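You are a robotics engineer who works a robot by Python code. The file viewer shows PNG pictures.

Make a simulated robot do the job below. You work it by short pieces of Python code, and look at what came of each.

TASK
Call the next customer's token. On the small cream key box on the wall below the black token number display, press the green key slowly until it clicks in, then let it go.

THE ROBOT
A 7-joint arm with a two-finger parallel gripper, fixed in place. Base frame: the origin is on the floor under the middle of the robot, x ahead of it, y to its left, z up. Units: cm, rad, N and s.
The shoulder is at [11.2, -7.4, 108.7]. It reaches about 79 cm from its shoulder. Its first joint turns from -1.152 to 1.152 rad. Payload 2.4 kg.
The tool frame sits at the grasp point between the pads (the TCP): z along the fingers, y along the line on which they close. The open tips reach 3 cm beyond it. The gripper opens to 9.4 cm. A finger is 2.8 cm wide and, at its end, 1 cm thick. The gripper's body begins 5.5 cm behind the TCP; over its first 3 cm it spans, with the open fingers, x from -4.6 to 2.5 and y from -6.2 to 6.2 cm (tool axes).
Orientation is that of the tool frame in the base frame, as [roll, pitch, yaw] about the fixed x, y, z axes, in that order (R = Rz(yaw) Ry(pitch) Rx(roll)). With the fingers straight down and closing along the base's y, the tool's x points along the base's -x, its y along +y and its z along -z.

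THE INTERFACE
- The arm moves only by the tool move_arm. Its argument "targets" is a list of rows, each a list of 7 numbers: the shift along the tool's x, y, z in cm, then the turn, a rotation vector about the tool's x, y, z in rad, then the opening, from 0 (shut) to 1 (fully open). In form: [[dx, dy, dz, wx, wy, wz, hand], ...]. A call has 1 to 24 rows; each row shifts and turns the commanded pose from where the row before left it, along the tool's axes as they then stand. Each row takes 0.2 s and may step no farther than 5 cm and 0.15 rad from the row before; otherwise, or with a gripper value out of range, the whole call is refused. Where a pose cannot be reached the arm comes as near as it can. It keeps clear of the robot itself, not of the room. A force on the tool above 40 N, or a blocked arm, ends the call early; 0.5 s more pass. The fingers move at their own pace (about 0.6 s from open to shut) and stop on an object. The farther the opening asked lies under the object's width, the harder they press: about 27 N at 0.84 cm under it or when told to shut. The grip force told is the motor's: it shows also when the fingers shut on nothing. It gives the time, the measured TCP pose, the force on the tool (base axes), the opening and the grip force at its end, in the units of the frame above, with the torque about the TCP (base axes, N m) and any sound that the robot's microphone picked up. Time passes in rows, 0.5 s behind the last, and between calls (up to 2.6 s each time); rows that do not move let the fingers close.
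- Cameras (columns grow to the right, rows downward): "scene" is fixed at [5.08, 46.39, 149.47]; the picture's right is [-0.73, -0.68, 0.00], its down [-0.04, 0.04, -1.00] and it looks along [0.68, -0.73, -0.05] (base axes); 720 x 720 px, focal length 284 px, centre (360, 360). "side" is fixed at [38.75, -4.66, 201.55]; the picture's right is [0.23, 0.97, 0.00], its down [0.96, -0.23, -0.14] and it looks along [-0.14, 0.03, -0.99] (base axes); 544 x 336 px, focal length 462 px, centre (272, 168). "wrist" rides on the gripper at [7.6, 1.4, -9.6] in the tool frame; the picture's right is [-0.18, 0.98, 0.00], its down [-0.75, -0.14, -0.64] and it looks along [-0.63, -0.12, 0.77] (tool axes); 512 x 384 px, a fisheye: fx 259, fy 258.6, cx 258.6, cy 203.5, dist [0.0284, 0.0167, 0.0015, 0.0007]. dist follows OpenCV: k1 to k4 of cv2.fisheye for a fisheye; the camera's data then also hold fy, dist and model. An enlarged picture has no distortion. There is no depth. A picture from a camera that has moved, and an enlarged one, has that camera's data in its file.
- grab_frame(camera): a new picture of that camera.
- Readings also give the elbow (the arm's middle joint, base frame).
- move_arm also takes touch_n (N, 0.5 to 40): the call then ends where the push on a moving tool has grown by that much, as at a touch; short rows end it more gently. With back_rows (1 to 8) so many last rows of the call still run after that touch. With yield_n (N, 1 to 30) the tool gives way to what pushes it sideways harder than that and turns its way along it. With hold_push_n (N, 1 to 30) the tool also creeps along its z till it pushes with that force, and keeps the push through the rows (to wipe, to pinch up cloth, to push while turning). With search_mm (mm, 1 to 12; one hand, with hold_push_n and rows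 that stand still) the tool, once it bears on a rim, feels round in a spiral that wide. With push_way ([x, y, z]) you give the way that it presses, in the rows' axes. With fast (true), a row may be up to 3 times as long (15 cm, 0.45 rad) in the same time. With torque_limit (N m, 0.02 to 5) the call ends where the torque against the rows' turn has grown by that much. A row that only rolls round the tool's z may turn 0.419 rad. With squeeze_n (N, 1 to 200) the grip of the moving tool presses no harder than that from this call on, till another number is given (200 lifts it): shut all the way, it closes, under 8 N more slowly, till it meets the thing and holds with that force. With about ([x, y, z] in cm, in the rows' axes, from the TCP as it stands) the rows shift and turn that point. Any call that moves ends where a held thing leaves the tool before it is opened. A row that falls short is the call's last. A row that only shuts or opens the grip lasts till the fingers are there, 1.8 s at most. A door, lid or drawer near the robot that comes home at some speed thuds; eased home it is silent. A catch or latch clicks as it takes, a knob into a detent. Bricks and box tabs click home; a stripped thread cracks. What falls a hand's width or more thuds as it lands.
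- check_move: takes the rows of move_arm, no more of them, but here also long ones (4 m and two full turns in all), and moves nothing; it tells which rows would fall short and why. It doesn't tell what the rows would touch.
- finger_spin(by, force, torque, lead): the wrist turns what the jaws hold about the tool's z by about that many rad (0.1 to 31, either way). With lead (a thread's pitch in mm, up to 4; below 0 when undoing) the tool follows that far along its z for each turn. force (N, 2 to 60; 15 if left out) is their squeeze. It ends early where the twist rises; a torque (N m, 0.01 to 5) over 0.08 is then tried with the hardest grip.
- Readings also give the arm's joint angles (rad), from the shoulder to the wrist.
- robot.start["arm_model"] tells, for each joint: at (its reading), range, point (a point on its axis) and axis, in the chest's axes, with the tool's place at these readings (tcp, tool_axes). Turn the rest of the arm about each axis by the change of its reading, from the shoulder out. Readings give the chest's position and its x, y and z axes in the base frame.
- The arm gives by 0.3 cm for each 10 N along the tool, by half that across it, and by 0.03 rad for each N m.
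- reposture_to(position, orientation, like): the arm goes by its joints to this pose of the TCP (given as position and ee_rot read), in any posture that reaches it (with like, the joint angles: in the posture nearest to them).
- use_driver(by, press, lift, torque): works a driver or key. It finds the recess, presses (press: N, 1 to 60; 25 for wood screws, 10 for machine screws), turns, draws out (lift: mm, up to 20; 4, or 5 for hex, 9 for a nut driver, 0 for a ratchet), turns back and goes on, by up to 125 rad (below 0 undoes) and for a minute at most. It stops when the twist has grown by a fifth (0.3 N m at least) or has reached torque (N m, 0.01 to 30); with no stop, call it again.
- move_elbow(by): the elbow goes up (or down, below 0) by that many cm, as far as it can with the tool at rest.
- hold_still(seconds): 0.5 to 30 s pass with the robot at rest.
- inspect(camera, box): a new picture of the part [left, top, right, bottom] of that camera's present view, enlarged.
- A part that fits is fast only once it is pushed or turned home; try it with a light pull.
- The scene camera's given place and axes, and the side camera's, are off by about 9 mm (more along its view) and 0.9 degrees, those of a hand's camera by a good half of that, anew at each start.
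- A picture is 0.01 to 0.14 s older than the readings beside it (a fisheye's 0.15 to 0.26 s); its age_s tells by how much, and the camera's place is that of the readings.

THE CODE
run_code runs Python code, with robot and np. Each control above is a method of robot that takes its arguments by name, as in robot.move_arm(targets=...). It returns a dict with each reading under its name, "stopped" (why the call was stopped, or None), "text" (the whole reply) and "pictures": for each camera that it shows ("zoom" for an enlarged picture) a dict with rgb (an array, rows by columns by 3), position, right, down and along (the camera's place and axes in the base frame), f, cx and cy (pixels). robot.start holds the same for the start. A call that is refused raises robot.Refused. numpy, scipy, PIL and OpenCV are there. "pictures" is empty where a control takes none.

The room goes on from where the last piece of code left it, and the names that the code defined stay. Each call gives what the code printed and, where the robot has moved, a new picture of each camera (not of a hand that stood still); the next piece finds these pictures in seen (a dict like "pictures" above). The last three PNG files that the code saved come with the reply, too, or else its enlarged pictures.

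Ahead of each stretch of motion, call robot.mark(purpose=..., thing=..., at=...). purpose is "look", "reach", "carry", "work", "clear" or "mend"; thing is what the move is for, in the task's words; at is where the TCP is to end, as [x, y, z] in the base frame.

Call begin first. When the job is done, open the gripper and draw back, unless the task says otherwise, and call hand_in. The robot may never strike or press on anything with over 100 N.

Request:
begin()

```text
The code runs in /workdir/runs/start0.
time_s: 0.0
position: [41.33, -14.25, 128.52]
ee_rot: [-3.14, 0.0, 3.141]
contact_force: [0.6, 0.7, 0.5]
wrist_torque: [-0.04, 0.0, -0.03]
grip_width: 9.38
grip_force: 0.0
joint angles: [0.585, -0.365, 0.082, 1.306, 0.0, 1.754, -0.22]
elbow: [16.18, -8.66, 140.84]
chest position: [0.07, -0.02, 112.06]
chest axes: [[1.0, 0.0, 0.0], [0.0, 1.0, 0.0], [0.0, 0.0, 1.0]]
at 0 s; pictures: scene, wrist, side
```

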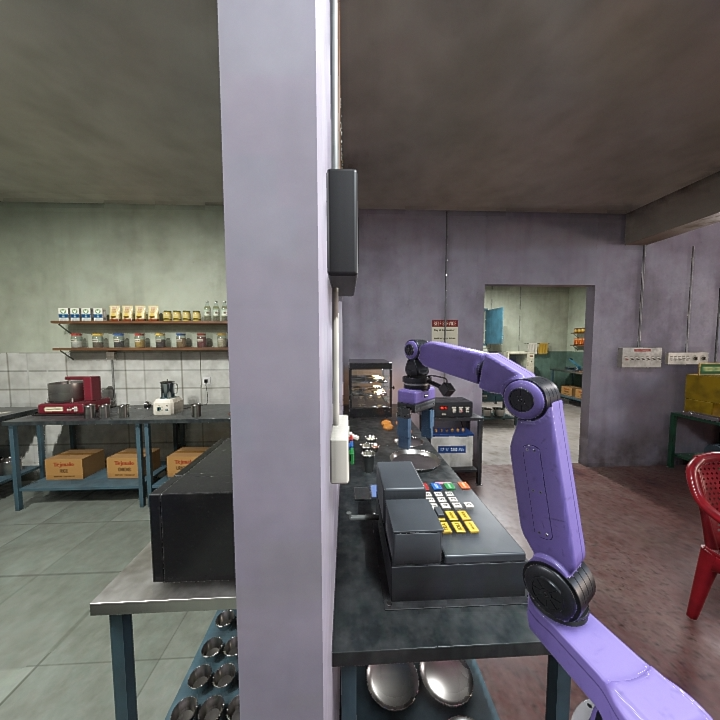

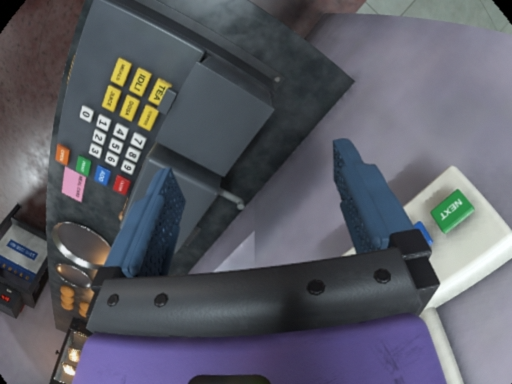

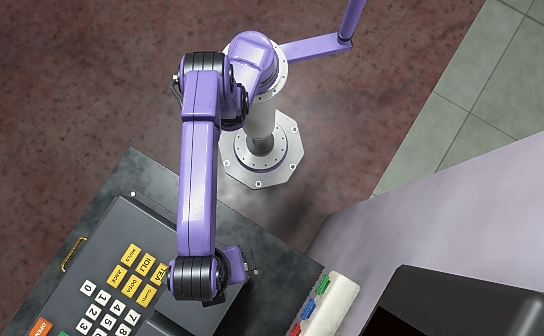

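```python
import json
s=robot.start
print({k:v for k,v in s.items() if k not in('pictures','text')})
for k,p in s['pictures'].items():
    print(k,{a:b for a,b in p.items() if a!='rgb'})
from PIL import Image
z1=robot.inspect(camera='scene',box=[310,405,400,495])
z2=robot.inspect(camera='side',box=[270,246,390,336])
z3=robot.inspect(camera='wrist',box=[380,150,512,290])
for n,z in zip('abc',(z1,z2,z3)):
    p=z['pictures']['zoom']
    print({a:b for a,b in p.items() if a!='rgb'},p['rgb'].shape)
    Image.fromarray(p['rgb']).save(n+'.png')
```

```text
{'stopped': None, 'time_s': 0.0, 'position': [41.33, -14.25, 128.52], 'ee_rot': [-3.14, 0.0, 3.141], 'contact_force': [0.6, 0.7, 0.5], 'wrist_torque': [-0.04, 0.0, -0.03], 'grip_width': 9.38, 'grip_force': 0.0, 'joint angles': [0.585, -0.365, 0.082, 1.306, 0.0, 1.754, -0.22], 'elbow': [16.18, -8.66, 140.84], 'chest position': [0.07, -0.02, 112.06], 'chest axes': [[1.0, 0.0, 0.0], [0.0, 1.0, 0.0], [0.0, 0.0, 1.0]], 'arm_model': {'at': [0.58381, -0.36408, 0.08255, 1.30551, 0.0, 1.75371, -0.21974], 'range': [[-1.11701, 1.11701], [-2.25147, 2.25147], [-1.46608, 2.05949], [0.03491, 2.56563], [-2.86234, 2.86234], [-2.00713, 2.00713], [-3.00197, 3.00197]], 'point': [[0.0, 0.0, -11.3], [11.18, -7.39, -3.3], [11.18, -7.39, 0.0], [16.1, -8.48, 28.8], [23.88, -10.22, 32.97], [41.42, -14.14, 36.3], [41.42, -14.14, 30.0]], 'axis': [[0.0, 0.0, -1.0], [0.0, 0.0, -1.0], [0.218, 0.976, 0.0], [0.218, 0.976, 0.0], [0.9597, -0.2143, 0.1819], [0.218, 0.976, -0.0001], [0.0, -0.0001, -1.0]], 'slides': [False, False, False, False, False, False, False], 'tcp': [41.42, -14.14, 16.5], 'tool_axes': [[-1.0, -0.0001, 0.0], [-0.0001, 1.0, -0.0001], [0.0, -0.0001, -1.0]]}}
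scene {'position': array([  5.08,  46.39, 149.47]), 'right': array([-0.7318, -0.6815,  0.    ]), 'down': array([-0.0352,  0.0378, -0.9987]), 'along': array([ 0.6806, -0.7308, -0.0517]), 'f': 284.4, 'cx': 360.0, 'cy': 360.0, 'age_s': 0.042}
wrist {'position': array([ 33.79, -12.73, 138.07]), 'right': array([ 1.842e-01,  9.829e-01, -4.000e-04]), 'down': array([ 0.7535, -0.141 ,  0.6421]), 'along': array([ 0.6311, -0.1186, -0.7666]), 'f': 259.0, 'cx': 258.6, 'cy': 203.5, 'fy': 258.6, 'dist': array([0.0284, 0.0167, 0.0015, 0.0007]), 'model': 'fisheye', 'age_s': 0.221}
side {'position': array([ 38.75,  -4.66, 201.55]), 'right': array([0.2335, 0.9723, 0.    ]), 'down': array([ 0.9623, -0.2311, -0.1433]), 'along': array([-0.1394,  0.0335, -0.9897]), 'f': 461.6, 'cx': 272.0, 'cy': 168.0, 'age_s': 0.103}
{'position': array([  5.08,  46.39, 149.47]), 'right': array([-0.7318, -0.6815,  0.    ]), 'down': array([-0.0352,  0.0378, -0.9987]), 'along': array([ 0.6806, -0.7308, -0.0517]), 'f': 2274.9, 'cx': 400.0, 'cy': -360.0, 'age_s': 0.042} (720, 720, 3)
{'position': array([ 38.75,  -4.66, 201.55]), 'right': array([0.2335, 0.9723, 0.    ]), 'down': array([ 0.9623, -0.2311, -0.1433]), 'along': array([-0.1394,  0.0335, -0.9897]), 'f': 1723.2, 'cx': 55.5, 'cy': -291.2, 'age_s': 0.103} (336, 544, 3)
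{'position': array([ 33.79, -12.73, 138.07]), 'right': array([ 1.842e-01,  9.829e-01, -4.000e-04]), 'down': array([ 0.7535, -0.141 ,  0.6421]), 'along': array([ 0.6311, -0.1186, -0.7666]), 'f': 547.8, 'cx': -275.6, 'cy': 201.9, 'age_s': 0.221} (512, 512, 3)
at 0 s; pictures: a.png, b.png, c.png
```

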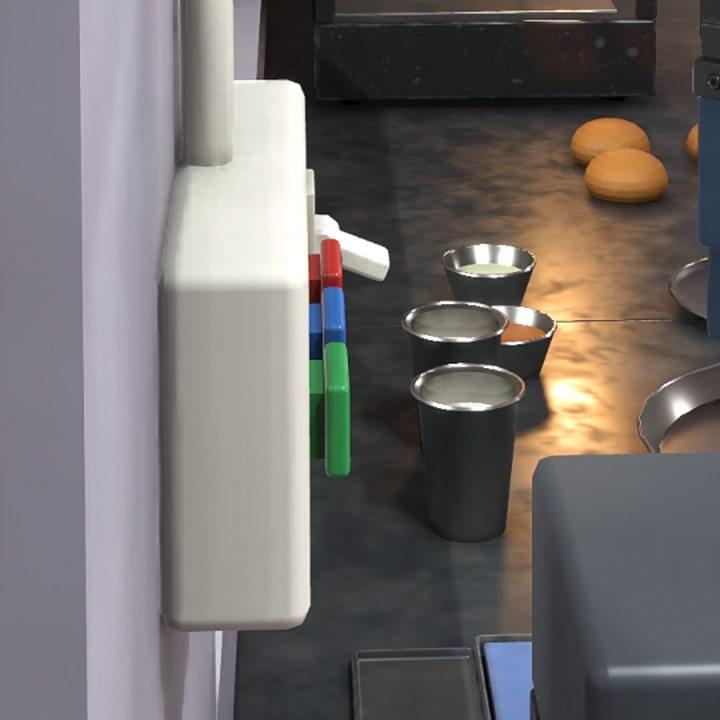

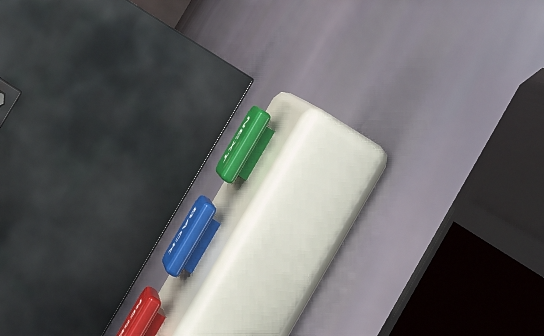

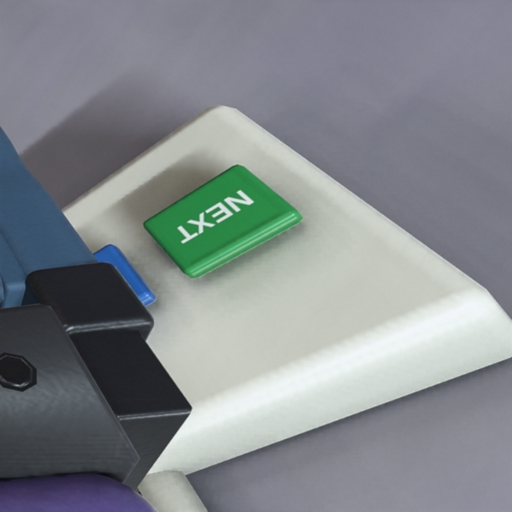

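```python
A,B,C=[z['pictures']['zoom'] for z in (z1,z2,z3)]
def ray(p,u,v):
    d=p['along']+p['right']*(u-p['cx'])/p['f']+p['down']*(v-p['cy'])/p['f']
    return np.array(p['position'],float),d/np.linalg.norm(d)
def tri(rs):
    M=np.zeros((3,3));b=np.zeros(3)
    for o,d in rs:
        P=np.eye(3)-np.outer(d,d);M+=P;b+=P@o
    x=np.linalg.solve(M,b)
    return x,[round(float(np.linalg.norm(np.cross(x-o,d))),2) for o,d in rs]
def proj(p,x):
    d=np.array(x)-p['position'];return np.array([p['cx']+p['f']*(d@p['right'])/(d@p['along']),p['cy']+p['f']*(d@p['down'])/(d@p['along'])])
np.set_printoptions(precision=3,suppress=True)
a,b,c=ray(A,349,408),ray(B,237,142),ray(C,221,217)
print(tri([a,b,c]));print(tri([a,b]));print(tri([a,c]));print(tri([b,c]))
z4=robot.inspect(camera='side',box=[300,262,350,312])
z5=robot.inspect(camera='wrist',box=[420,180,484,244])
z6=robot.inspect(camera='side',box=[200,140,544,336])
for n,z in zip('abc',(z4,z5,z6)):
    p=z['pictures']['zoom']
    print({a:b for a,b in p.items() if a!='rgb'},p['rgb'].shape)
    im=Image.fromarray(p['rgb']);im.resize((im.width*2,im.height*2),Image.LANCZOS).save(n+'.png')
```

```text
(array([ 48.596,   1.294, 124.534]), [0.34, 0.32, 0.11])
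(array([ 48.522,   1.383, 124.635]), [0.32, 0.32])
(array([ 48.871,   1.366, 124.457]), [0.14, 0.14])
(array([ 48.356,   1.093, 124.667]), [0.11, 0.11])
{'position': array([ 38.75,  -4.66, 201.55]), 'right': array([0.234, 0.972, 0.   ]), 'down': array([ 0.962, -0.231, -0.143]), 'along': array([-0.139,  0.034, -0.99 ]), 'f': 3101.8, 'cx': -84.2, 'cy': -631.7, 'age_s': 0.103} (336, 544, 3)
{'position': array([ 33.79, -12.73, 138.07]), 'right': array([ 0.184,  0.983, -0.   ]), 'down': array([ 0.753, -0.141,  0.642]), 'along': array([ 0.631, -0.119, -0.767]), 'f': 1187.1, 'cx': -839.0, 'cy': 204.5, 'age_s': 0.221} (512, 512, 3)
{'position': array([ 38.75,  -4.66, 201.55]), 'right': array([0.234, 0.972, 0.   ]), 'down': array([ 0.962, -0.231, -0.143]), 'along': array([-0.139,  0.034, -0.99 ]), 'f': 729.9, 'cx': 113.9, 'cy': 70.3, 'age_s': 0.103} (336, 544, 3)
at 0 s; pictures: a.png, b.png, c.png
```

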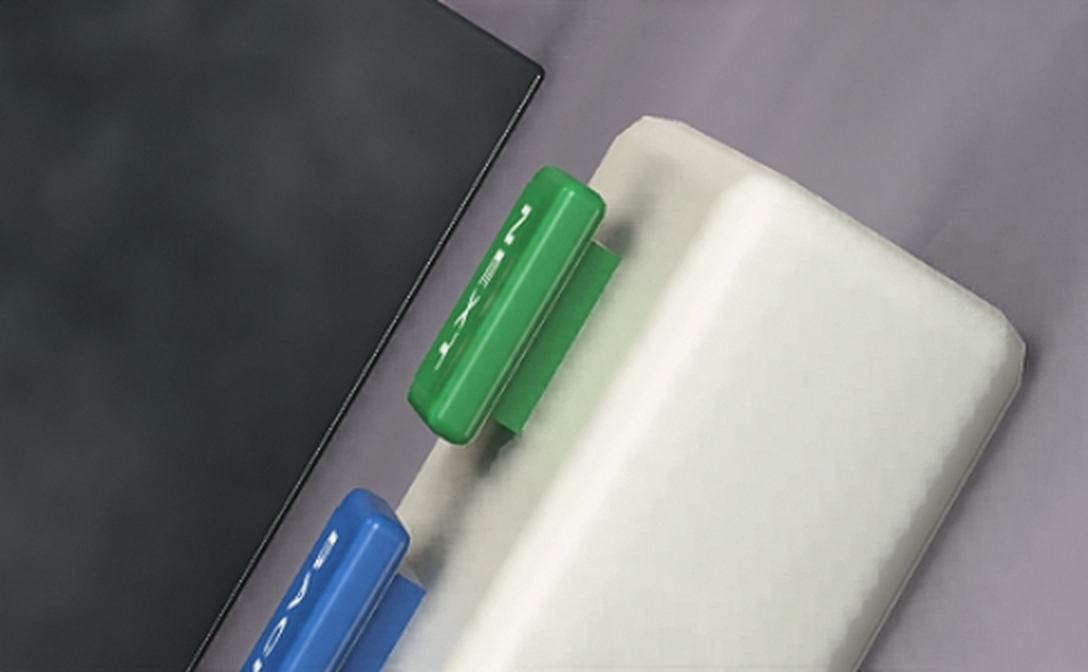

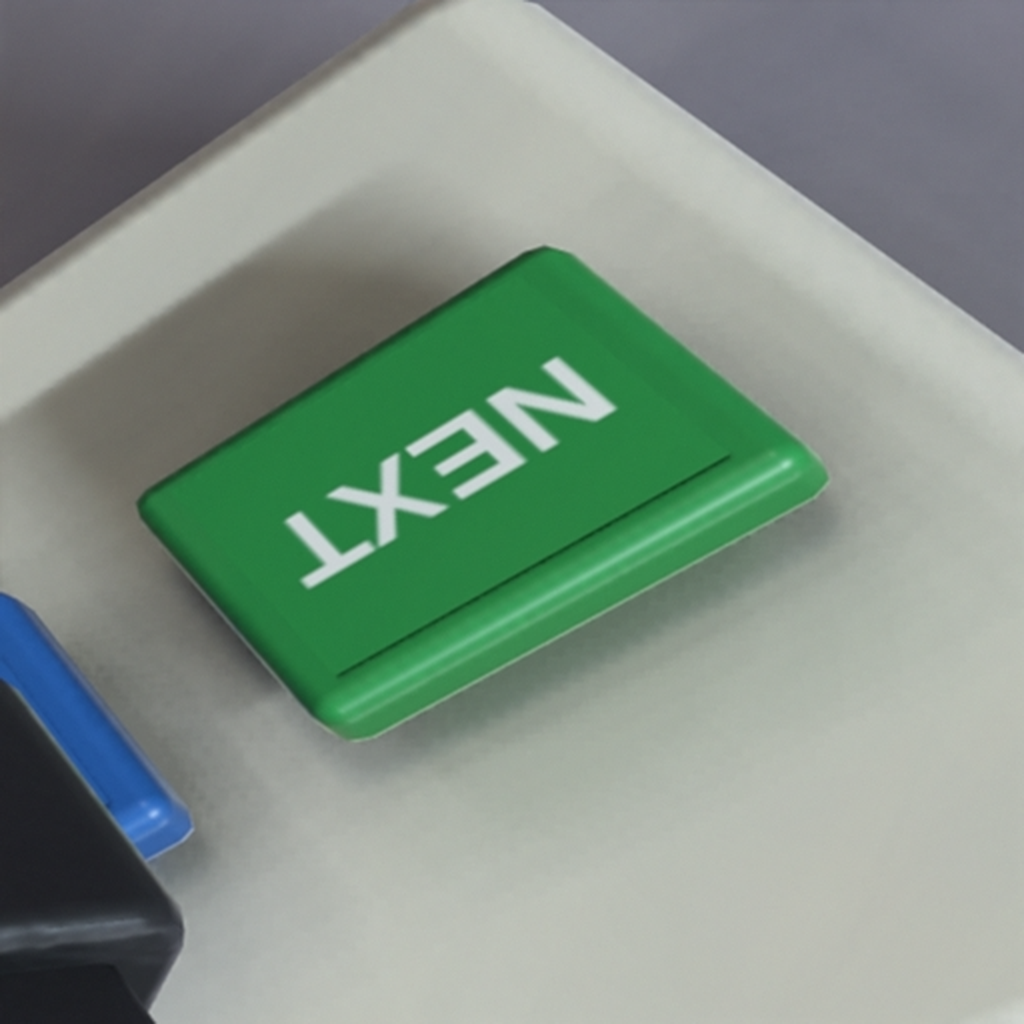

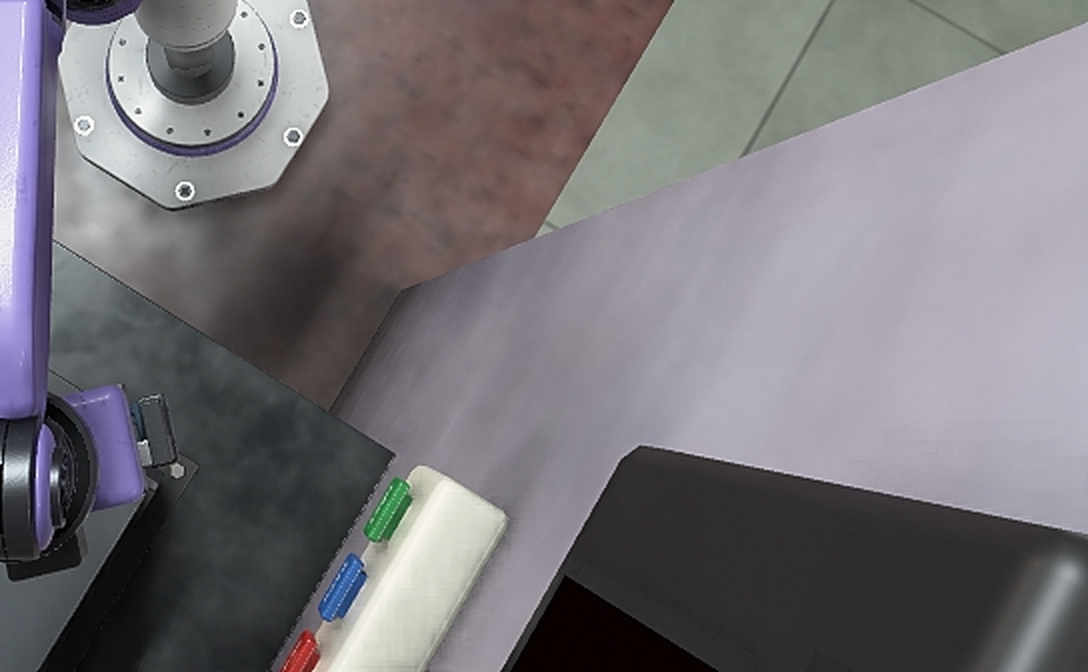

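```python
D,E,F=[z['pictures']['zoom'] for z in (z4,z5,z6)]
def onz(r,z): o,d=r; return o+d*(z-o[2])/d[2]
def ang(p,q): d=q-p; return np.degrees(np.arctan2(d[1],d[0])),np.linalg.norm(d)
print('counter edge',ang(onz(ray(D,541/2,75/2),90),onz(ray(D,187/2,670/2),90)))
print('box top back',ang(onz(ray(D,1020/2,390/2),128),onz(ray(D,858/2,670/2),128)))
print('wrist key top',ang(onz(ray(E,730/2,457/2),125.6),onz(ray(E,338/2,675/2),125.6)))
print('wrist box bottom',ang(onz(ray(C,212,107),121),onz(ray(C,65,208),121)))
print('wrist box top back',ang(onz(ray(C,510,357),128),onz(ray(C,186,473),128)))
print('N',tri([ray(D,526/2,208/2),ray(E,587/2,382/2)]))
print('T',tri([ray(D,443/2,369/2),ray(E,303/2,586/2)]))
print('ctr',tri([ray(D,482/2,287/2),ray(E,443/2,467/2),ray(A,347,400)]))
S=s['pictures']
import cv2
def rayf(p,u,v):
    K=np.array([[p['f'],0,p['cx']],[0,p['fy'],p['cy']],[0,0,1]])
    x,y=cv2.fisheye.undistortPoints(np.array([[[u,v]]],float),K,np.array(p['dist']))[0,0]
    d=p['along']+p['right']*x+p['down']*y
    return np.array(p['position'],float),d/np.linalg.norm(d)
print('counter corner',tri([ray(D,541/2,72/2),rayf(S['wrist'],354,81),ray(S['scene'],333,655)]))
print('till corner top',tri([rayf(S['wrist'],273,112),ray(S['scene'],393,533)]))
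print('till disp top',tri([rayf(S['wrist'],220,190),ray(S['scene'],384,490)]))
print('till disp top2',tri([rayf(S['wrist'],150,160),ray(S['scene'],423,489)]))
z7=robot.inspect(camera='scene',box=[300,300,620,620])
Image.fromarray(z7['pictures']['zoom']['rgb']).save('a.png')
z8=robot.inspect(camera='scene',box=[370,330,500,460])
Image.fromarray(z8['pictures']['zoom']['rgb']).save('b.png')
Image.fromarray(S['wrist']['rgb']).resize((1024,768),Image.LANCZOS).save('c.png')
```

```text
counter edge (np.float64(-45.45054341553983), np.float64(11.943735873092399))
box top back (np.float64(-45.39069605429279), np.float64(3.6772787910603584))
wrist key top (np.float64(-45.737239075563174), np.float64(2.673357997234798))
wrist box bottom (np.float64(-45.82784529918532), np.float64(5.777158552912145))
wrist box top back (np.float64(-46.05183623414283), np.float64(9.967767620675835))
N (array([ 47.568,   1.766, 124.537]), [0.23, 0.23])
T (array([ 49.157,   0.253, 124.767]), [0.28, 0.28])
ctr (array([ 48.578,   1.219, 124.586]), [0.4, 0.27, 0.51])
counter corner (array([50.051,  6.485, 80.295]), [0.16, 0.38, 0.37])
till corner top (array([ 48.037, -12.984,  99.73 ]), [0.33, 0.33])
till disp top (array([ 59.346, -23.974, 102.917]), [0.69, 0.69])
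till disp top2 (array([ 51.034, -33.933, 102.638]), [0.64, 0.64])
at 0 s; pictures: a.png, b.png, c.png
```

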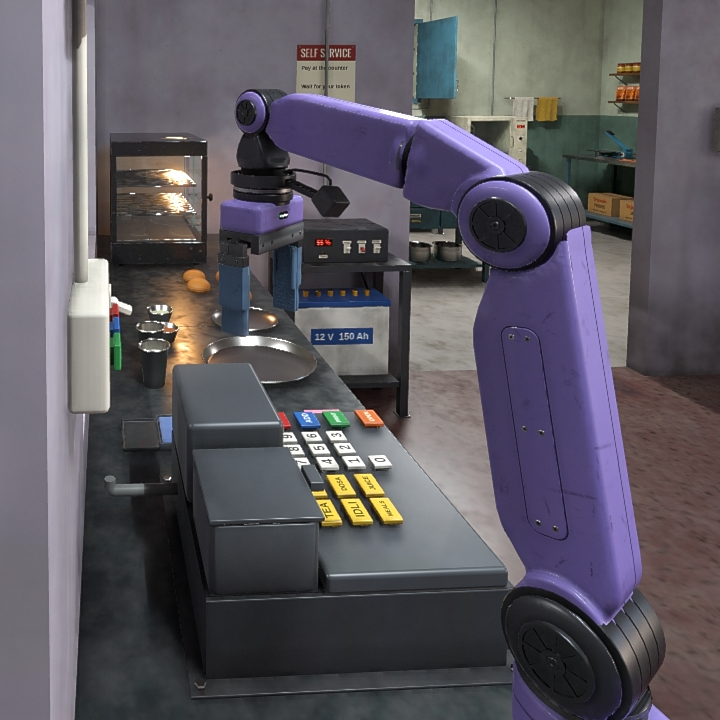

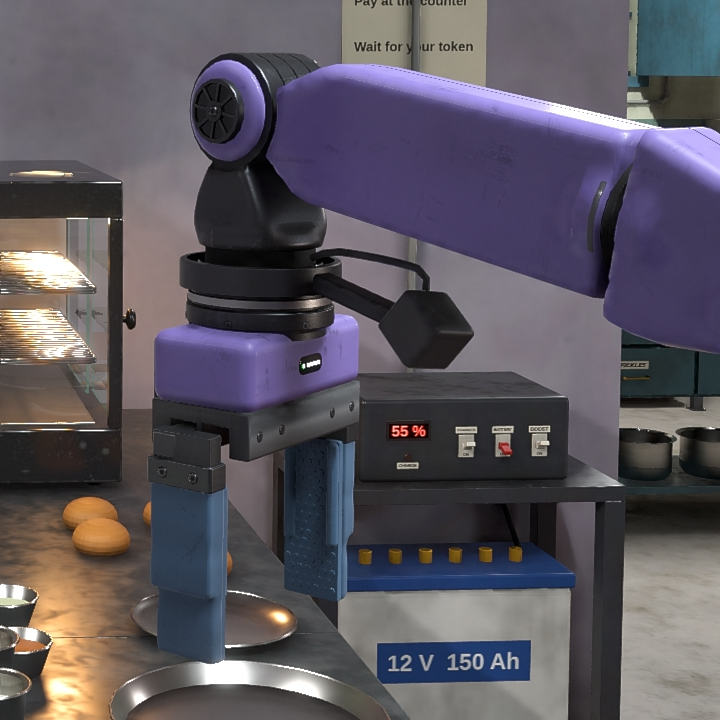

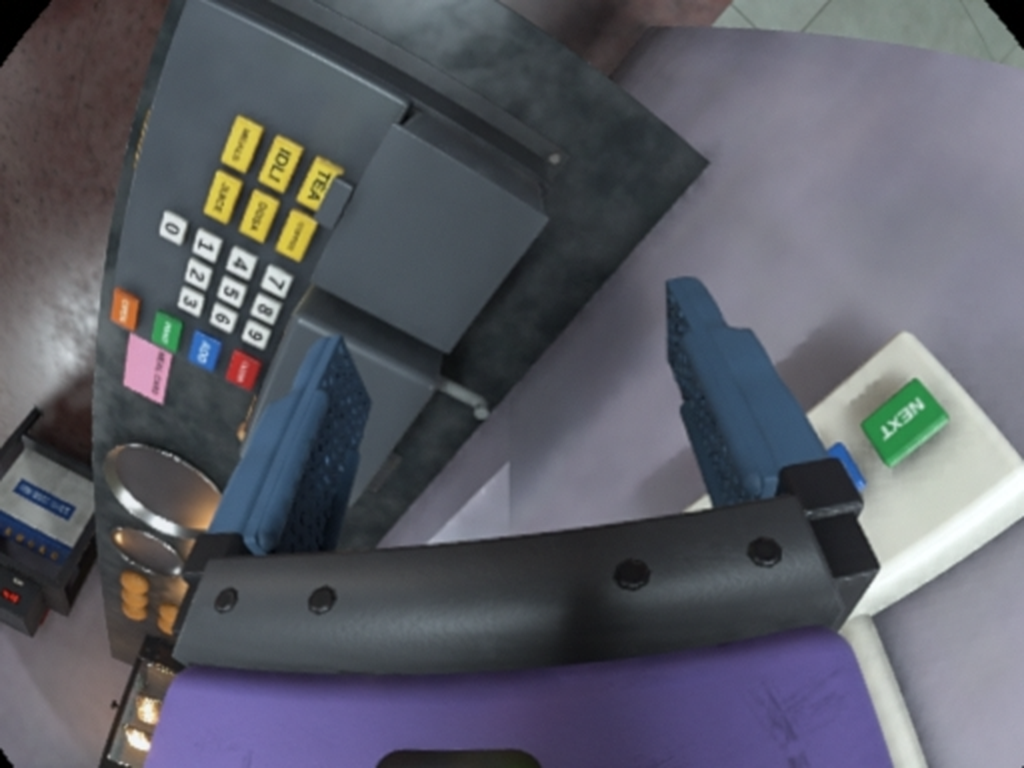

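```python
from scipy.spatial.transform import Rotation as Ro, Slerp
th=np.radians(44.3);n=np.array([np.cos(th),np.sin(th),0]);w=np.array([np.sin(th),-np.cos(th),0]);up=np.array([0,0,1.])
key=np.array([48.55,1.2,124.55])
Rg=np.column_stack([-up,np.cross(n,-up),n]);print(Rg,np.linalg.det(Rg))
p0=np.array(s['position']);R0=Ro.from_euler('xyz',s['ee_rot']).as_matrix()
def rows_from(poses,p,R):
    out=[]
    for q,Q,h in poses:
        out.append([*(R.T@(q-p)),*Ro.from_matrix(R.T@Q).as_rotvec(),h]);p,R=q,Q
    return [[float(x) for x in r] for r in out]
pre=key-n*(3+3.5)
N=18
t=np.arange(1,N+1)/N
v=np.minimum(1,np.minimum((np.arange(N)+.7)/3.5,(N-np.arange(N)-.3)/3.5));u=np.cumsum(v)/v.sum()
sl=Slerp([0,1],Ro.from_matrix([R0,Rg]))
poses=[(p0+(pre-p0)*x,sl(min(x,1)).as_matrix(),max(0,1-(i+1)/8)) for i,x in enumerate(u)]
rows=rows_from(poses,p0,R0)
print(np.array(rows))
print(robot.check_move(targets=rows)['text'])
# own model of the arm
am=s['arm_model'];ch=np.array(s['chest position'])
def fk(q):
    R=np.eye(3);T=np.zeros(3);pts=[]
    for i in range(7):
        a=np.array(am['axis'][i],float);a/=np.linalg.norm(a);c=np.array(am['point'][i],float)
        pts.append(R@c+T+ch)
        Ri=Ro.from_rotvec(a*(q[i]-am['at'][i])).as_matrix()
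        T=T+R@(c-Ri@c);R=R@Ri
    return R@np.array(am['tcp'])+T+ch,R@np.array(am['tool_axes']).T,pts
from scipy.optimize import least_squares
lo,hi=np.array(am['range']).T
def ik(p,R,q0):
    def f(q):
        a,Q,_=fk(q);return np.r_[a-p,20*Ro.from_matrix(Q.T@R).as_rotvec(),0.3*(q-q0)]
    return least_squares(f,np.clip(q0,lo+1e-4,hi-1e-4),bounds=(lo,hi)).x
q=np.array(am['at'])
for p,R,h in poses+[(key-2*n,Rg,0)]:
    q=ik(p,R,q);a,Q,pts=fk(q);print(q,round(np.linalg.norm(a-p),2),pts[3],pts[5])
print(robot.check_move(targets=rows+[[0,0,4.5,0,0,0,0]])['text'])
```

```text
[[-0.    -0.698  0.716]
 [-0.     0.716  0.698]
 [-1.     0.     0.   ]] 1.0
[[-0.034  0.146  0.053 -0.008 -0.02  -0.008  0.875]
 [-0.084  0.354  0.133 -0.02  -0.048 -0.02   0.75 ]
 [-0.133  0.555  0.229 -0.031 -0.077 -0.031  0.625]
 [-0.171  0.704  0.333 -0.041 -0.1   -0.04   0.5  ]
 [-0.163  0.683  0.377 -0.041 -0.1   -0.04   0.375]
 [-0.151  0.66   0.42  -0.041 -0.1   -0.04   0.25 ]
 [-0.133  0.637  0.461 -0.041 -0.1   -0.04   0.125]
 [-0.111  0.612  0.499 -0.041 -0.1   -0.04   0.   ]
 [-0.084  0.587  0.533 -0.041 -0.1   -0.04   0.   ]
 [-0.052  0.562  0.563 -0.041 -0.1   -0.04   0.   ]
 [-0.017  0.537  0.589 -0.041 -0.1   -0.04   0.   ]
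 [ 0.021  0.513  0.61  -0.041 -0.1   -0.04   0.   ]
 [ 0.063  0.49   0.626 -0.041 -0.1   -0.04   0.   ]
 [ 0.106  0.467  0.637 -0.041 -0.1   -0.04   0.   ]
 [ 0.151  0.447  0.643 -0.041 -0.1   -0.04   0.   ]
 [ 0.153  0.33   0.496 -0.031 -0.077 -0.031  0.   ]
 [ 0.114  0.201  0.311 -0.02  -0.048 -0.02   0.   ]
 [ 0.051  0.081  0.127 -0.008 -0.02  -0.008  0.   ]]
every row is in reach
[ 0.591 -0.368  0.065  1.33   0.011  1.729 -0.229] 0.0 [ 15.619  -8.483 140.944] [ 40.971 -14.236 148.263]
[ 0.602 -0.376  0.035  1.371  0.042  1.675 -0.248] 0.0 [ 14.693  -8.43  141.066] [ 40.105 -14.288 148.085]
[ 0.621 -0.388 -0.01   1.437  0.093  1.589 -0.284] 0.0 [ 13.248  -8.354 141.204] [ 38.756 -14.405 147.692]
[ 0.648 -0.405 -0.067  1.524  0.164  1.478 -0.34 ] 0.0 [ 11.443  -8.268 141.289] [ 37.07  -14.612 146.983]
[ 0.676 -0.423 -0.118  1.61   0.243  1.368 -0.41 ] 0.0 [  9.745  -8.201 141.287] [ 35.478 -14.87  146.055]
[ 0.708 -0.443 -0.164  1.696  0.332  1.261 -0.494] 0.0 [  8.183  -8.164 141.219] [ 34.003 -15.166 144.915]
[ 0.742 -0.466 -0.203  1.781  0.435  1.158 -0.596] 0.0 [  6.787  -8.172 141.112] [ 32.668 -15.487 143.576]
[ 0.778 -0.493 -0.235  1.865  0.555  1.063 -0.72 ] 0.0 [  5.591  -8.241 140.995] [ 31.492 -15.818 142.052]
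[ 0.815 -0.524 -0.257  1.946  0.696  0.978 -0.869] 0.0 [  4.633  -8.379 140.896] [ 30.493 -16.146 140.359]
[ 0.85  -0.553 -0.269  2.024  0.861  0.911 -1.047] 0.0 [  3.961  -8.571 140.836] [ 29.687 -16.457 138.517]
[ 0.879 -0.576 -0.27   2.099  1.049  0.869 -1.257] 0.0 [  3.638  -8.772 140.827] [ 29.086 -16.737 136.546]
[ 0.894 -0.583 -0.262  2.17   1.251  0.864 -1.487] 0.0 [  3.724  -8.938 140.871] [ 28.7   -16.973 134.468]
[ 0.896 -0.575 -0.242  2.238  1.447  0.897 -1.722] 0.0 [  4.261  -9.086 140.963] [ 28.537 -17.152 132.306]
[ 0.888 -0.559 -0.209  2.298  1.619  0.966 -1.943] 0.0 [  5.261  -9.298 141.093] [ 28.602 -17.262 130.087]
[ 0.876 -0.544 -0.16   2.348  1.762  1.063 -2.143] 0.0 [  6.724  -9.645 141.226] [ 28.895 -17.291 127.836]
[ 0.866 -0.536 -0.112  2.379  1.849  1.151 -2.282] 0.0 [  8.157 -10.017 141.291] [ 29.277 -17.252 126.093]
[ 0.859 -0.533 -0.077  2.394  1.895  1.211 -2.363] 0.0 [  9.188 -10.288 141.295] [ 29.586 -17.198 124.999]
[ 0.857 -0.532 -0.062  2.4    1.912  1.236 -2.395] 0.0 [  9.64  -10.407 141.286] [ 29.728 -17.169 124.55 ]
[ 0.75  -0.542 -0.011  2.345  2.004  1.157 -2.426] 0.0 [ 12.149  -9.632 141.205] [ 32.949 -14.027 124.55 ]
every row is in reach
at 0 s; pictures: scene, wrist, side
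```

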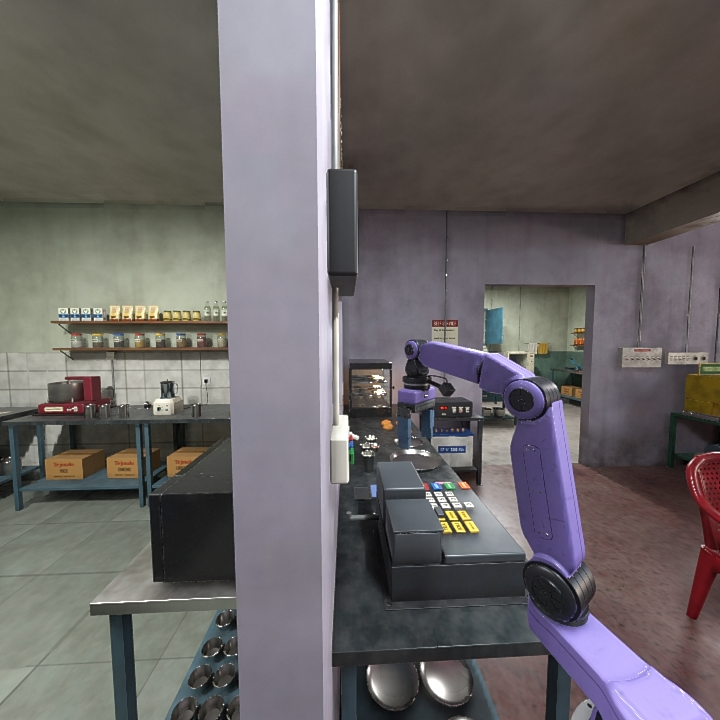

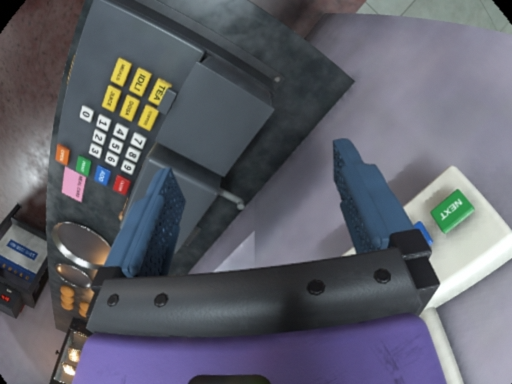

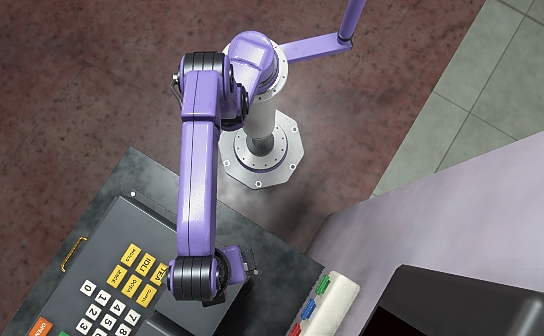

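```python
Rg2=np.column_stack([-w,np.cross(n,-w),n]);print(Rg2,np.linalg.det(Rg2))
sl=Slerp([0,1],Ro.from_matrix([R0,Rg2]))
poses2=[(p0+(pre-p0)*x,sl(min(x,1)).as_matrix(),max(0,1-(i+1)/8)) for i,x in enumerate(u)]
rows2=rows_from(poses2,p0,R0)
q=np.array(am['at'])
for p,R,h in poses2+[(key-2*n,Rg2,0)]:
    q=ik(p,R,q);a,Q,pts=fk(q);cam=a+Q@np.array([7.6,1.4,-9.6]);print(q,round(np.linalg.norm(a-p),2),cam,round((key-cam)@n,1))
print(robot.check_move(targets=rows2+[[0,0,4.5,0,0,0,0]])['text'])
def onplane(r,p=key): o,d=r; return o+d*((p-o)@n)/(d@n)
def loc(x): d=x-key; return np.array([d@w,d[2],d@n])
for uv in [(545,246),(805,455),(335,722),(137,503),(443,467)]: print(loc(onplane(ray(E,uv[0]/2,uv[1]/2))))
for uv in [(170,805),(0,592)]: print('blue',loc(onplane(ray(E,uv[0]/2,uv[1]/2))))
```

```text
[[-0.698 -0.     0.716]
 [ 0.716  0.     0.698]
 [-0.     1.     0.   ]] 1.0
[ 0.59  -0.361  0.075  1.319  0.02   1.744 -0.216] 0.0 [ 33.697 -12.81  138.028] 20.4
[ 0.6   -0.354  0.068  1.333  0.072  1.727 -0.205] 0.0 [ 33.61  -12.756 137.796] 20.4
[ 0.617 -0.344  0.055  1.363  0.155  1.697 -0.19 ] 0.0 [ 33.465 -12.652 137.391] 20.5
[ 0.638 -0.331  0.037  1.411  0.261  1.652 -0.176] 0.0 [ 33.267 -12.478 136.802] 20.5
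[ 0.659 -0.32   0.017  1.469  0.367  1.602 -0.171] 0.0 [ 33.061 -12.253 136.145] 20.5
[ 0.68  -0.311 -0.005  1.536  0.474  1.549 -0.174] 0.0 [ 32.853 -11.969 135.424] 20.4
[ 0.7   -0.304 -0.027  1.609  0.582  1.494 -0.187] 0.0 [ 32.648 -11.622 134.646] 20.3
[ 0.718 -0.297 -0.048  1.689  0.693  1.441 -0.211] 0.0 [ 32.45  -11.206 133.818] 20.2
[ 0.733 -0.292 -0.068  1.772  0.808  1.39  -0.244] 0.0 [ 32.266 -10.717 132.946] 20.0
[ 0.745 -0.288 -0.087  1.859  0.927  1.343 -0.289] 0.0 [ 32.099 -10.151 132.04 ] 19.7
[ 0.752 -0.284 -0.102  1.949  1.052  1.303 -0.344] 0.0 [ 31.954  -9.507 131.108] 19.4
[ 0.754 -0.28  -0.114  2.039  1.184  1.272 -0.41 ] 0.0 [ 31.836  -8.783 130.158] 18.9
[ 0.749 -0.274 -0.122  2.13   1.322  1.252 -0.486] 0.0 [ 31.748  -7.979 129.2  ] 18.4
[ 0.737 -0.266 -0.124  2.221  1.466  1.247 -0.571] 0.0 [ 31.693  -7.096 128.242] 17.9
[ 0.716 -0.255 -0.118  2.309  1.613  1.258 -0.663] 0.0 [ 31.675  -6.136 127.295] 17.2
[ 0.694 -0.246 -0.108  2.375  1.728  1.28  -0.736] 0.0 [ 31.688  -5.345 126.577] 16.6
[ 0.677 -0.241 -0.099  2.416  1.801  1.3   -0.782] 0.0 [ 31.708  -4.824 126.132] 16.3
[ 0.67  -0.239 -0.094  2.432  1.831  1.31  -0.801] 0.0 [ 31.719  -4.605 125.95 ] 16.1
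[ 0.561 -0.251 -0.043  2.38   1.924  1.226 -0.828] 0.0 [ 34.94   -1.463 125.95 ] 11.6
every row is in reach
[-1.36  -1.378  0.   ]
[-1.381  1.103 -0.   ]
[ 1.851  1.166 -0.   ]
[ 1.888 -1.35   0.   ]
[ 0.163 -0.206 -0.   ]
blue [ 3.099  1.115 -0.   ]
blue [ 3.13  -1.317  0.   ]
at 0 s; pictures: scene, wrist, side
```

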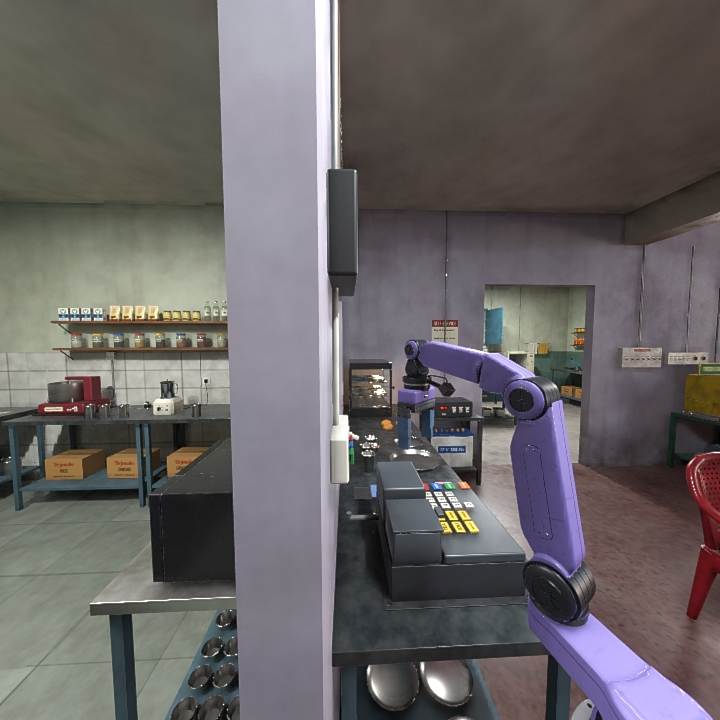

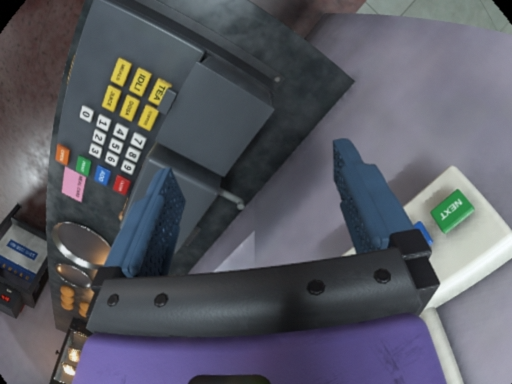

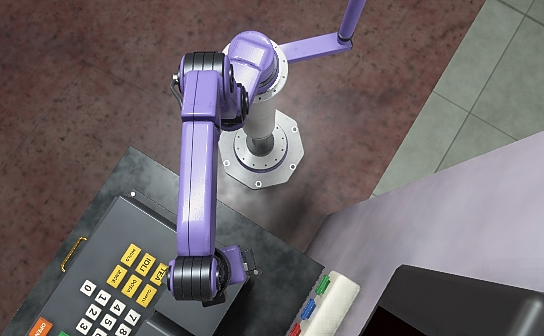

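```python
zd0=robot.inspect(camera='side',box=[350,286,450,336])['pictures']['zoom']
robot.mark(purpose='reach',thing='green key on the cream key box',at=[float(x) for x in pre])
r=robot.move_arm(targets=rows2)
print(r['text'])
za=robot.inspect(camera='scene',box=[325,410,405,490])['pictures']['zoom']
zb=robot.inspect(camera='side',box=[270,240,360,320])['pictures']['zoom']
zc=robot.inspect(camera='wrist',box=[170,60,350,240])['pictures']['zoom']
for nm,p,k in zip('abc',(za,zb,zc),(1,2,2)):
    im=Image.fromarray(p['rgb']);im.resize((im.width*k,im.height*k),Image.LANCZOS).save(nm+'.png')
    print(proj(p,key)*k,proj(p,np.array(r['position'])+3*n)*k)
```

```text
time_s: 4.0
position: [43.98, -3.19, 124.64]
ee_rot: [1.571, -0.005, 2.34]
contact_force: [0.3, -0.5, 0.3]
wrist_torque: [-0.03, -0.03, 0.03]
grip_width: 0.0
grip_force: 20.3
joint angles: [0.67, -0.25, -0.094, 2.428, 1.841, 1.299, -0.798]
elbow: [10.61, -8.12, 141.4]
joints allow a turn about the tool's z of: [3.84, -2.094]
chest position: [0.07, -0.02, 112.06]
chest axes: [[1.0, 0.0, 0.0], [0.0, 1.0, 0.0], [0.0, 0.0, 1.0]]
[274.374 417.07 ] [407.988 413.097]
[595.439 382.643] [450.307 286.863]
[498.386 512.807] [504.971 641.012]
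at 4 s; pictures: scene, wrist, side, a.png, b.png, c.png
```

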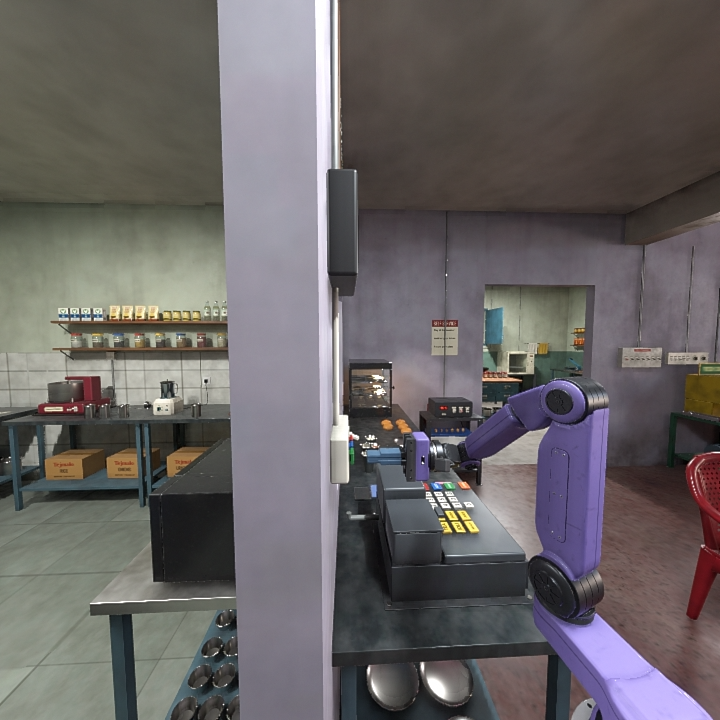

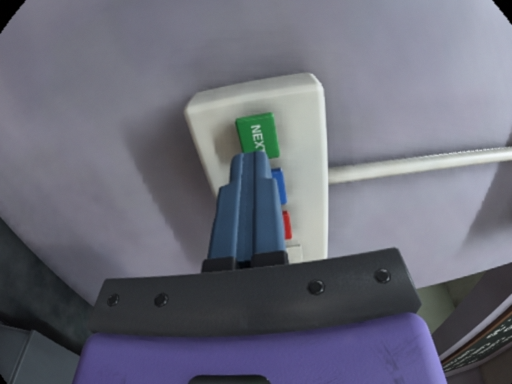

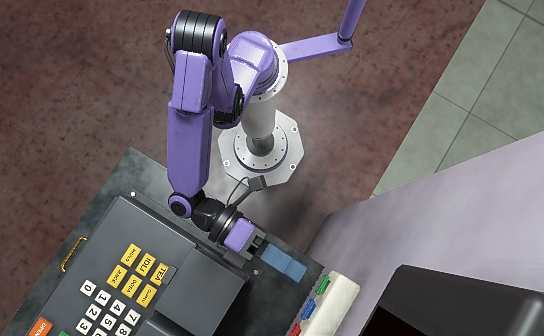

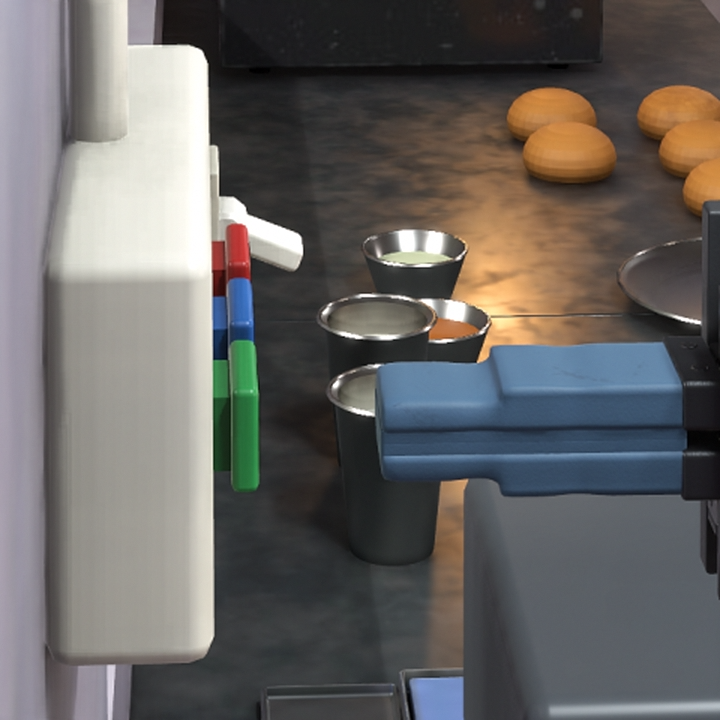

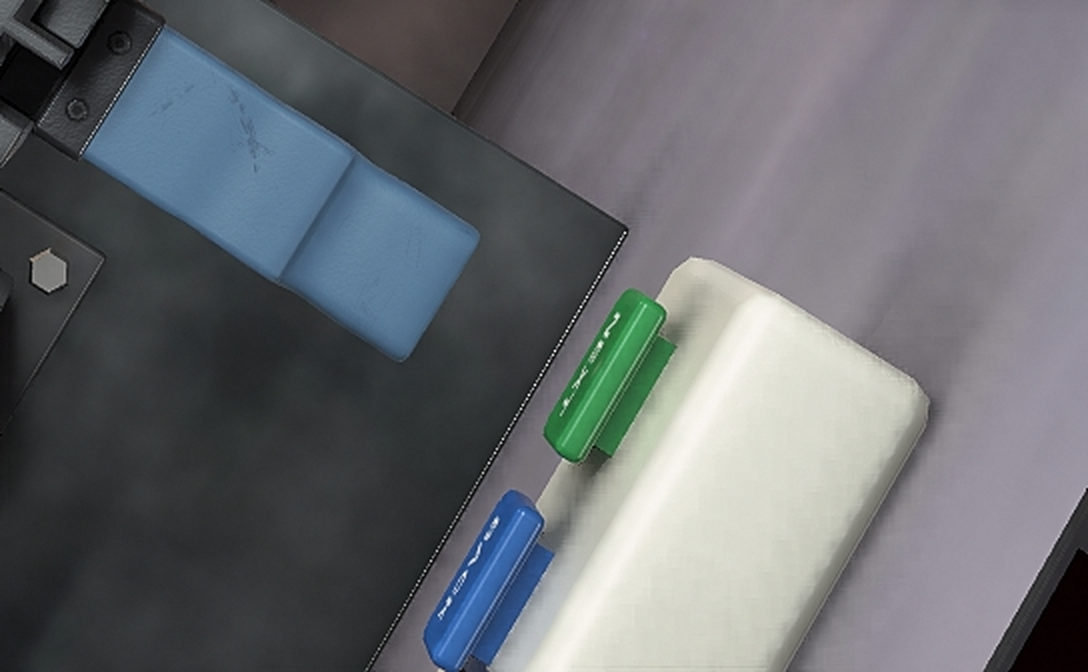

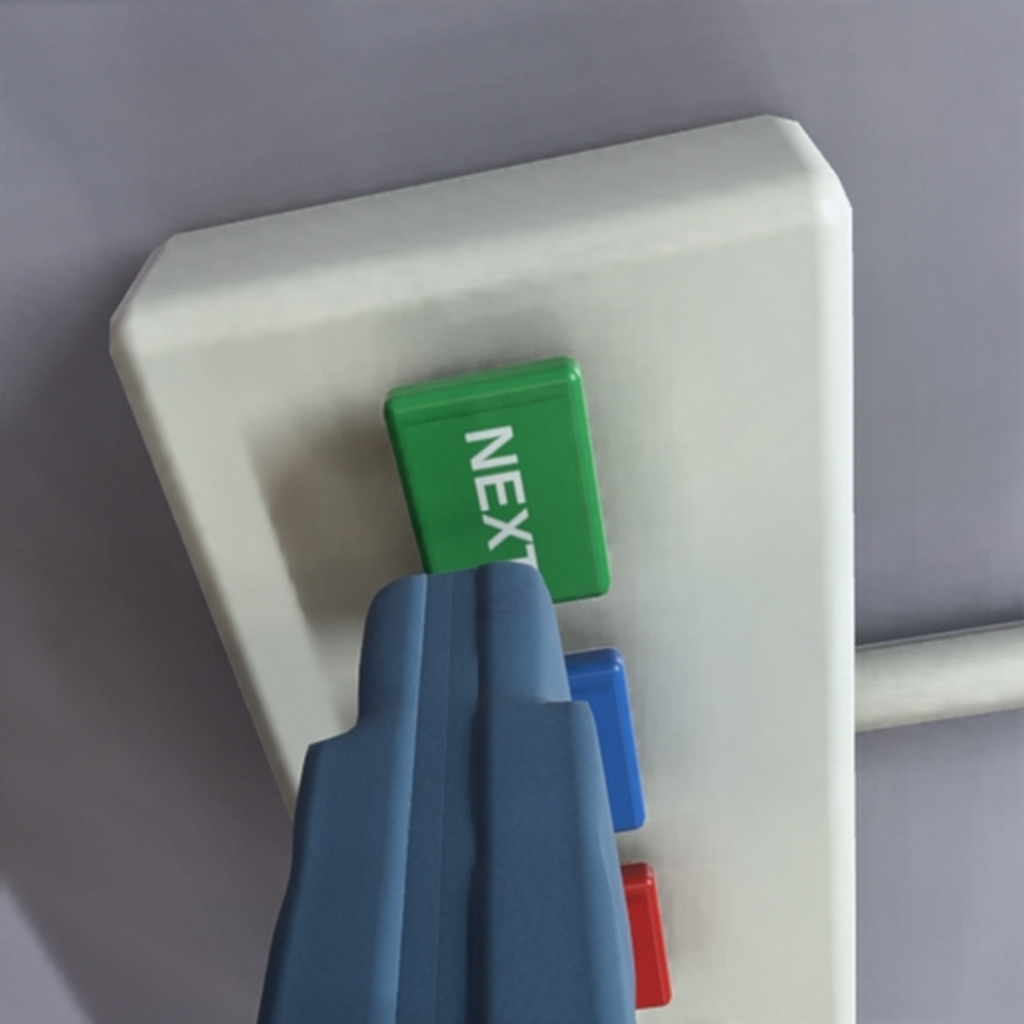

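```python
p1=np.array(r['position']);R1=Ro.from_euler('xyz',r['ee_rot']).as_matrix()
tipS=onz(ray(zb,(481+403)/4,(235+363)/4),125.4); keyS=onz(ray(zb,591/2,364/2),124.55)
print('side rel (w,z,n)',loc(keyS)-loc(tipS))
def onw(r_,p=key): o,d=r_; return o+d*((p-o)@w)/(d@w)
print('scene rel',loc(onw(ray(za,258,415)))-loc(onw(ray(za,378,420))))
print('stem',loc(onw(ray(za,213,415)))-loc(onw(ray(za,232,415))))
for a,b in [((443,467),(503,510)),((560,358),(465,433)),((617,407),(511,425))]:
    x,e=tri([ray(E,a[0]/2,a[1]/2),ray(zc,b[0]/2,b[1]/2)]);print('wrist stereo',x,e,R1.T@(x-p1))
zd=robot.inspect(camera='side',box=[350,286,450,336])['pictures']['zoom']
ze=robot.inspect(camera='wrist',box=[400,100,512,384])['pictures']['zoom']
zf=robot.inspect(camera='scene',box=[290,160,430,300])['pictures']['zoom']
for nm,p in zip('abc',(zd,ze,zf)): Image.fromarray(p['rgb']).save(nm+'.png')
```

```text
side rel (w,z,n) [-0.458 -0.85   3.173]
scene rel [0.    0.155 2.998]
stem [-0.     0.004  0.474]
wrist stereo [ 48.51    1.087 124.539] [0.15, 0.15] [-0.079 -0.099  6.229]
wrist stereo [ 47.835   1.916 124.223] [0.19, 0.19] [ 0.985 -0.421  6.321]
wrist stereo [ 47.801   1.891 124.828] [0.2, 0.2] [0.994 0.185 6.28 ]
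at 4 s; pictures: a.png, b.png, c.png
```

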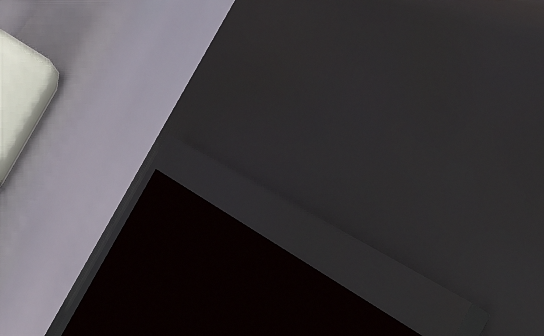

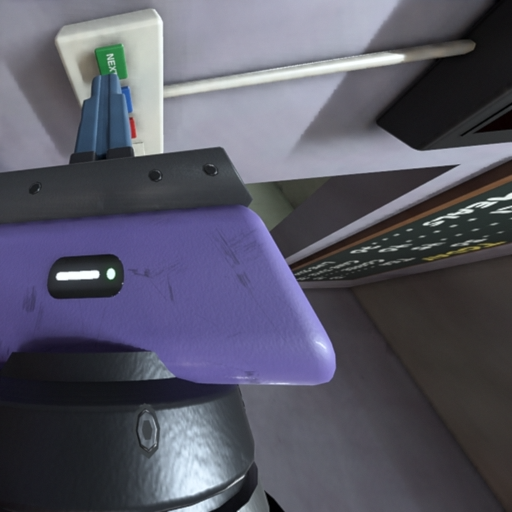

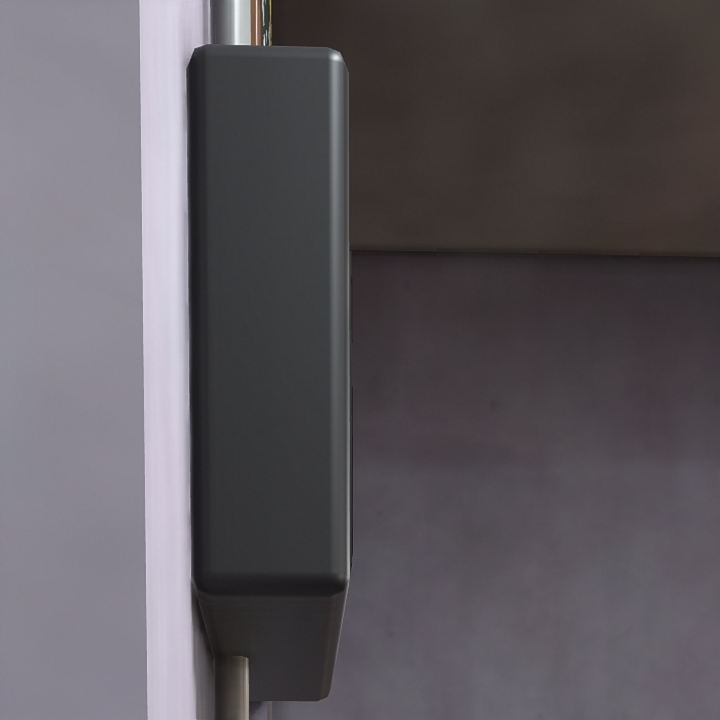

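```python
for pt in [(1.4,0,3),(1.4,0,3.1),(1.4,1,3),(1.4,-1,3),(1.4,0,0),(1.4,0,-2)]: print(pt,proj(zc,p1+R1@np.array(pt))*2)
print('side finger edges',[R1.T@(onz(ray(zb,a/2,b/2),125.2)-p1) for a,b in [(481,235),(403,363)]])
print('side key edges',[R1.T@(onz(ray(zb,a/2,b/2),125.8)-p1) for a,b in [(655,301),(562,460)]])
zg=robot.inspect(camera='wrist',box=[480,0,512,330])['pictures']['zoom']
Image.fromarray(zg['rgb']).resize((1024,1024),Image.LANCZOS).save('a.png')
```

```text
(1.4, 0, 3) [481.646 532.087]
(1.4, 0, 3.1) [481.753 527.783]
(1.4, 1, 3) [573.571 516.503]
(1.4, -1, 3) [391.249 547.412]
(1.4, 0, 0) [477.756 687.908]
(1.4, 0, -2) [474.166 831.742]
side finger edges [array([1.187, 0.555, 2.924]), array([-1.662,  0.569,  2.929])]
side key edges [array([1.933, 1.152, 6.318]), array([-1.531,  1.169,  6.366])]
at 4 s; pictures: a.png
```

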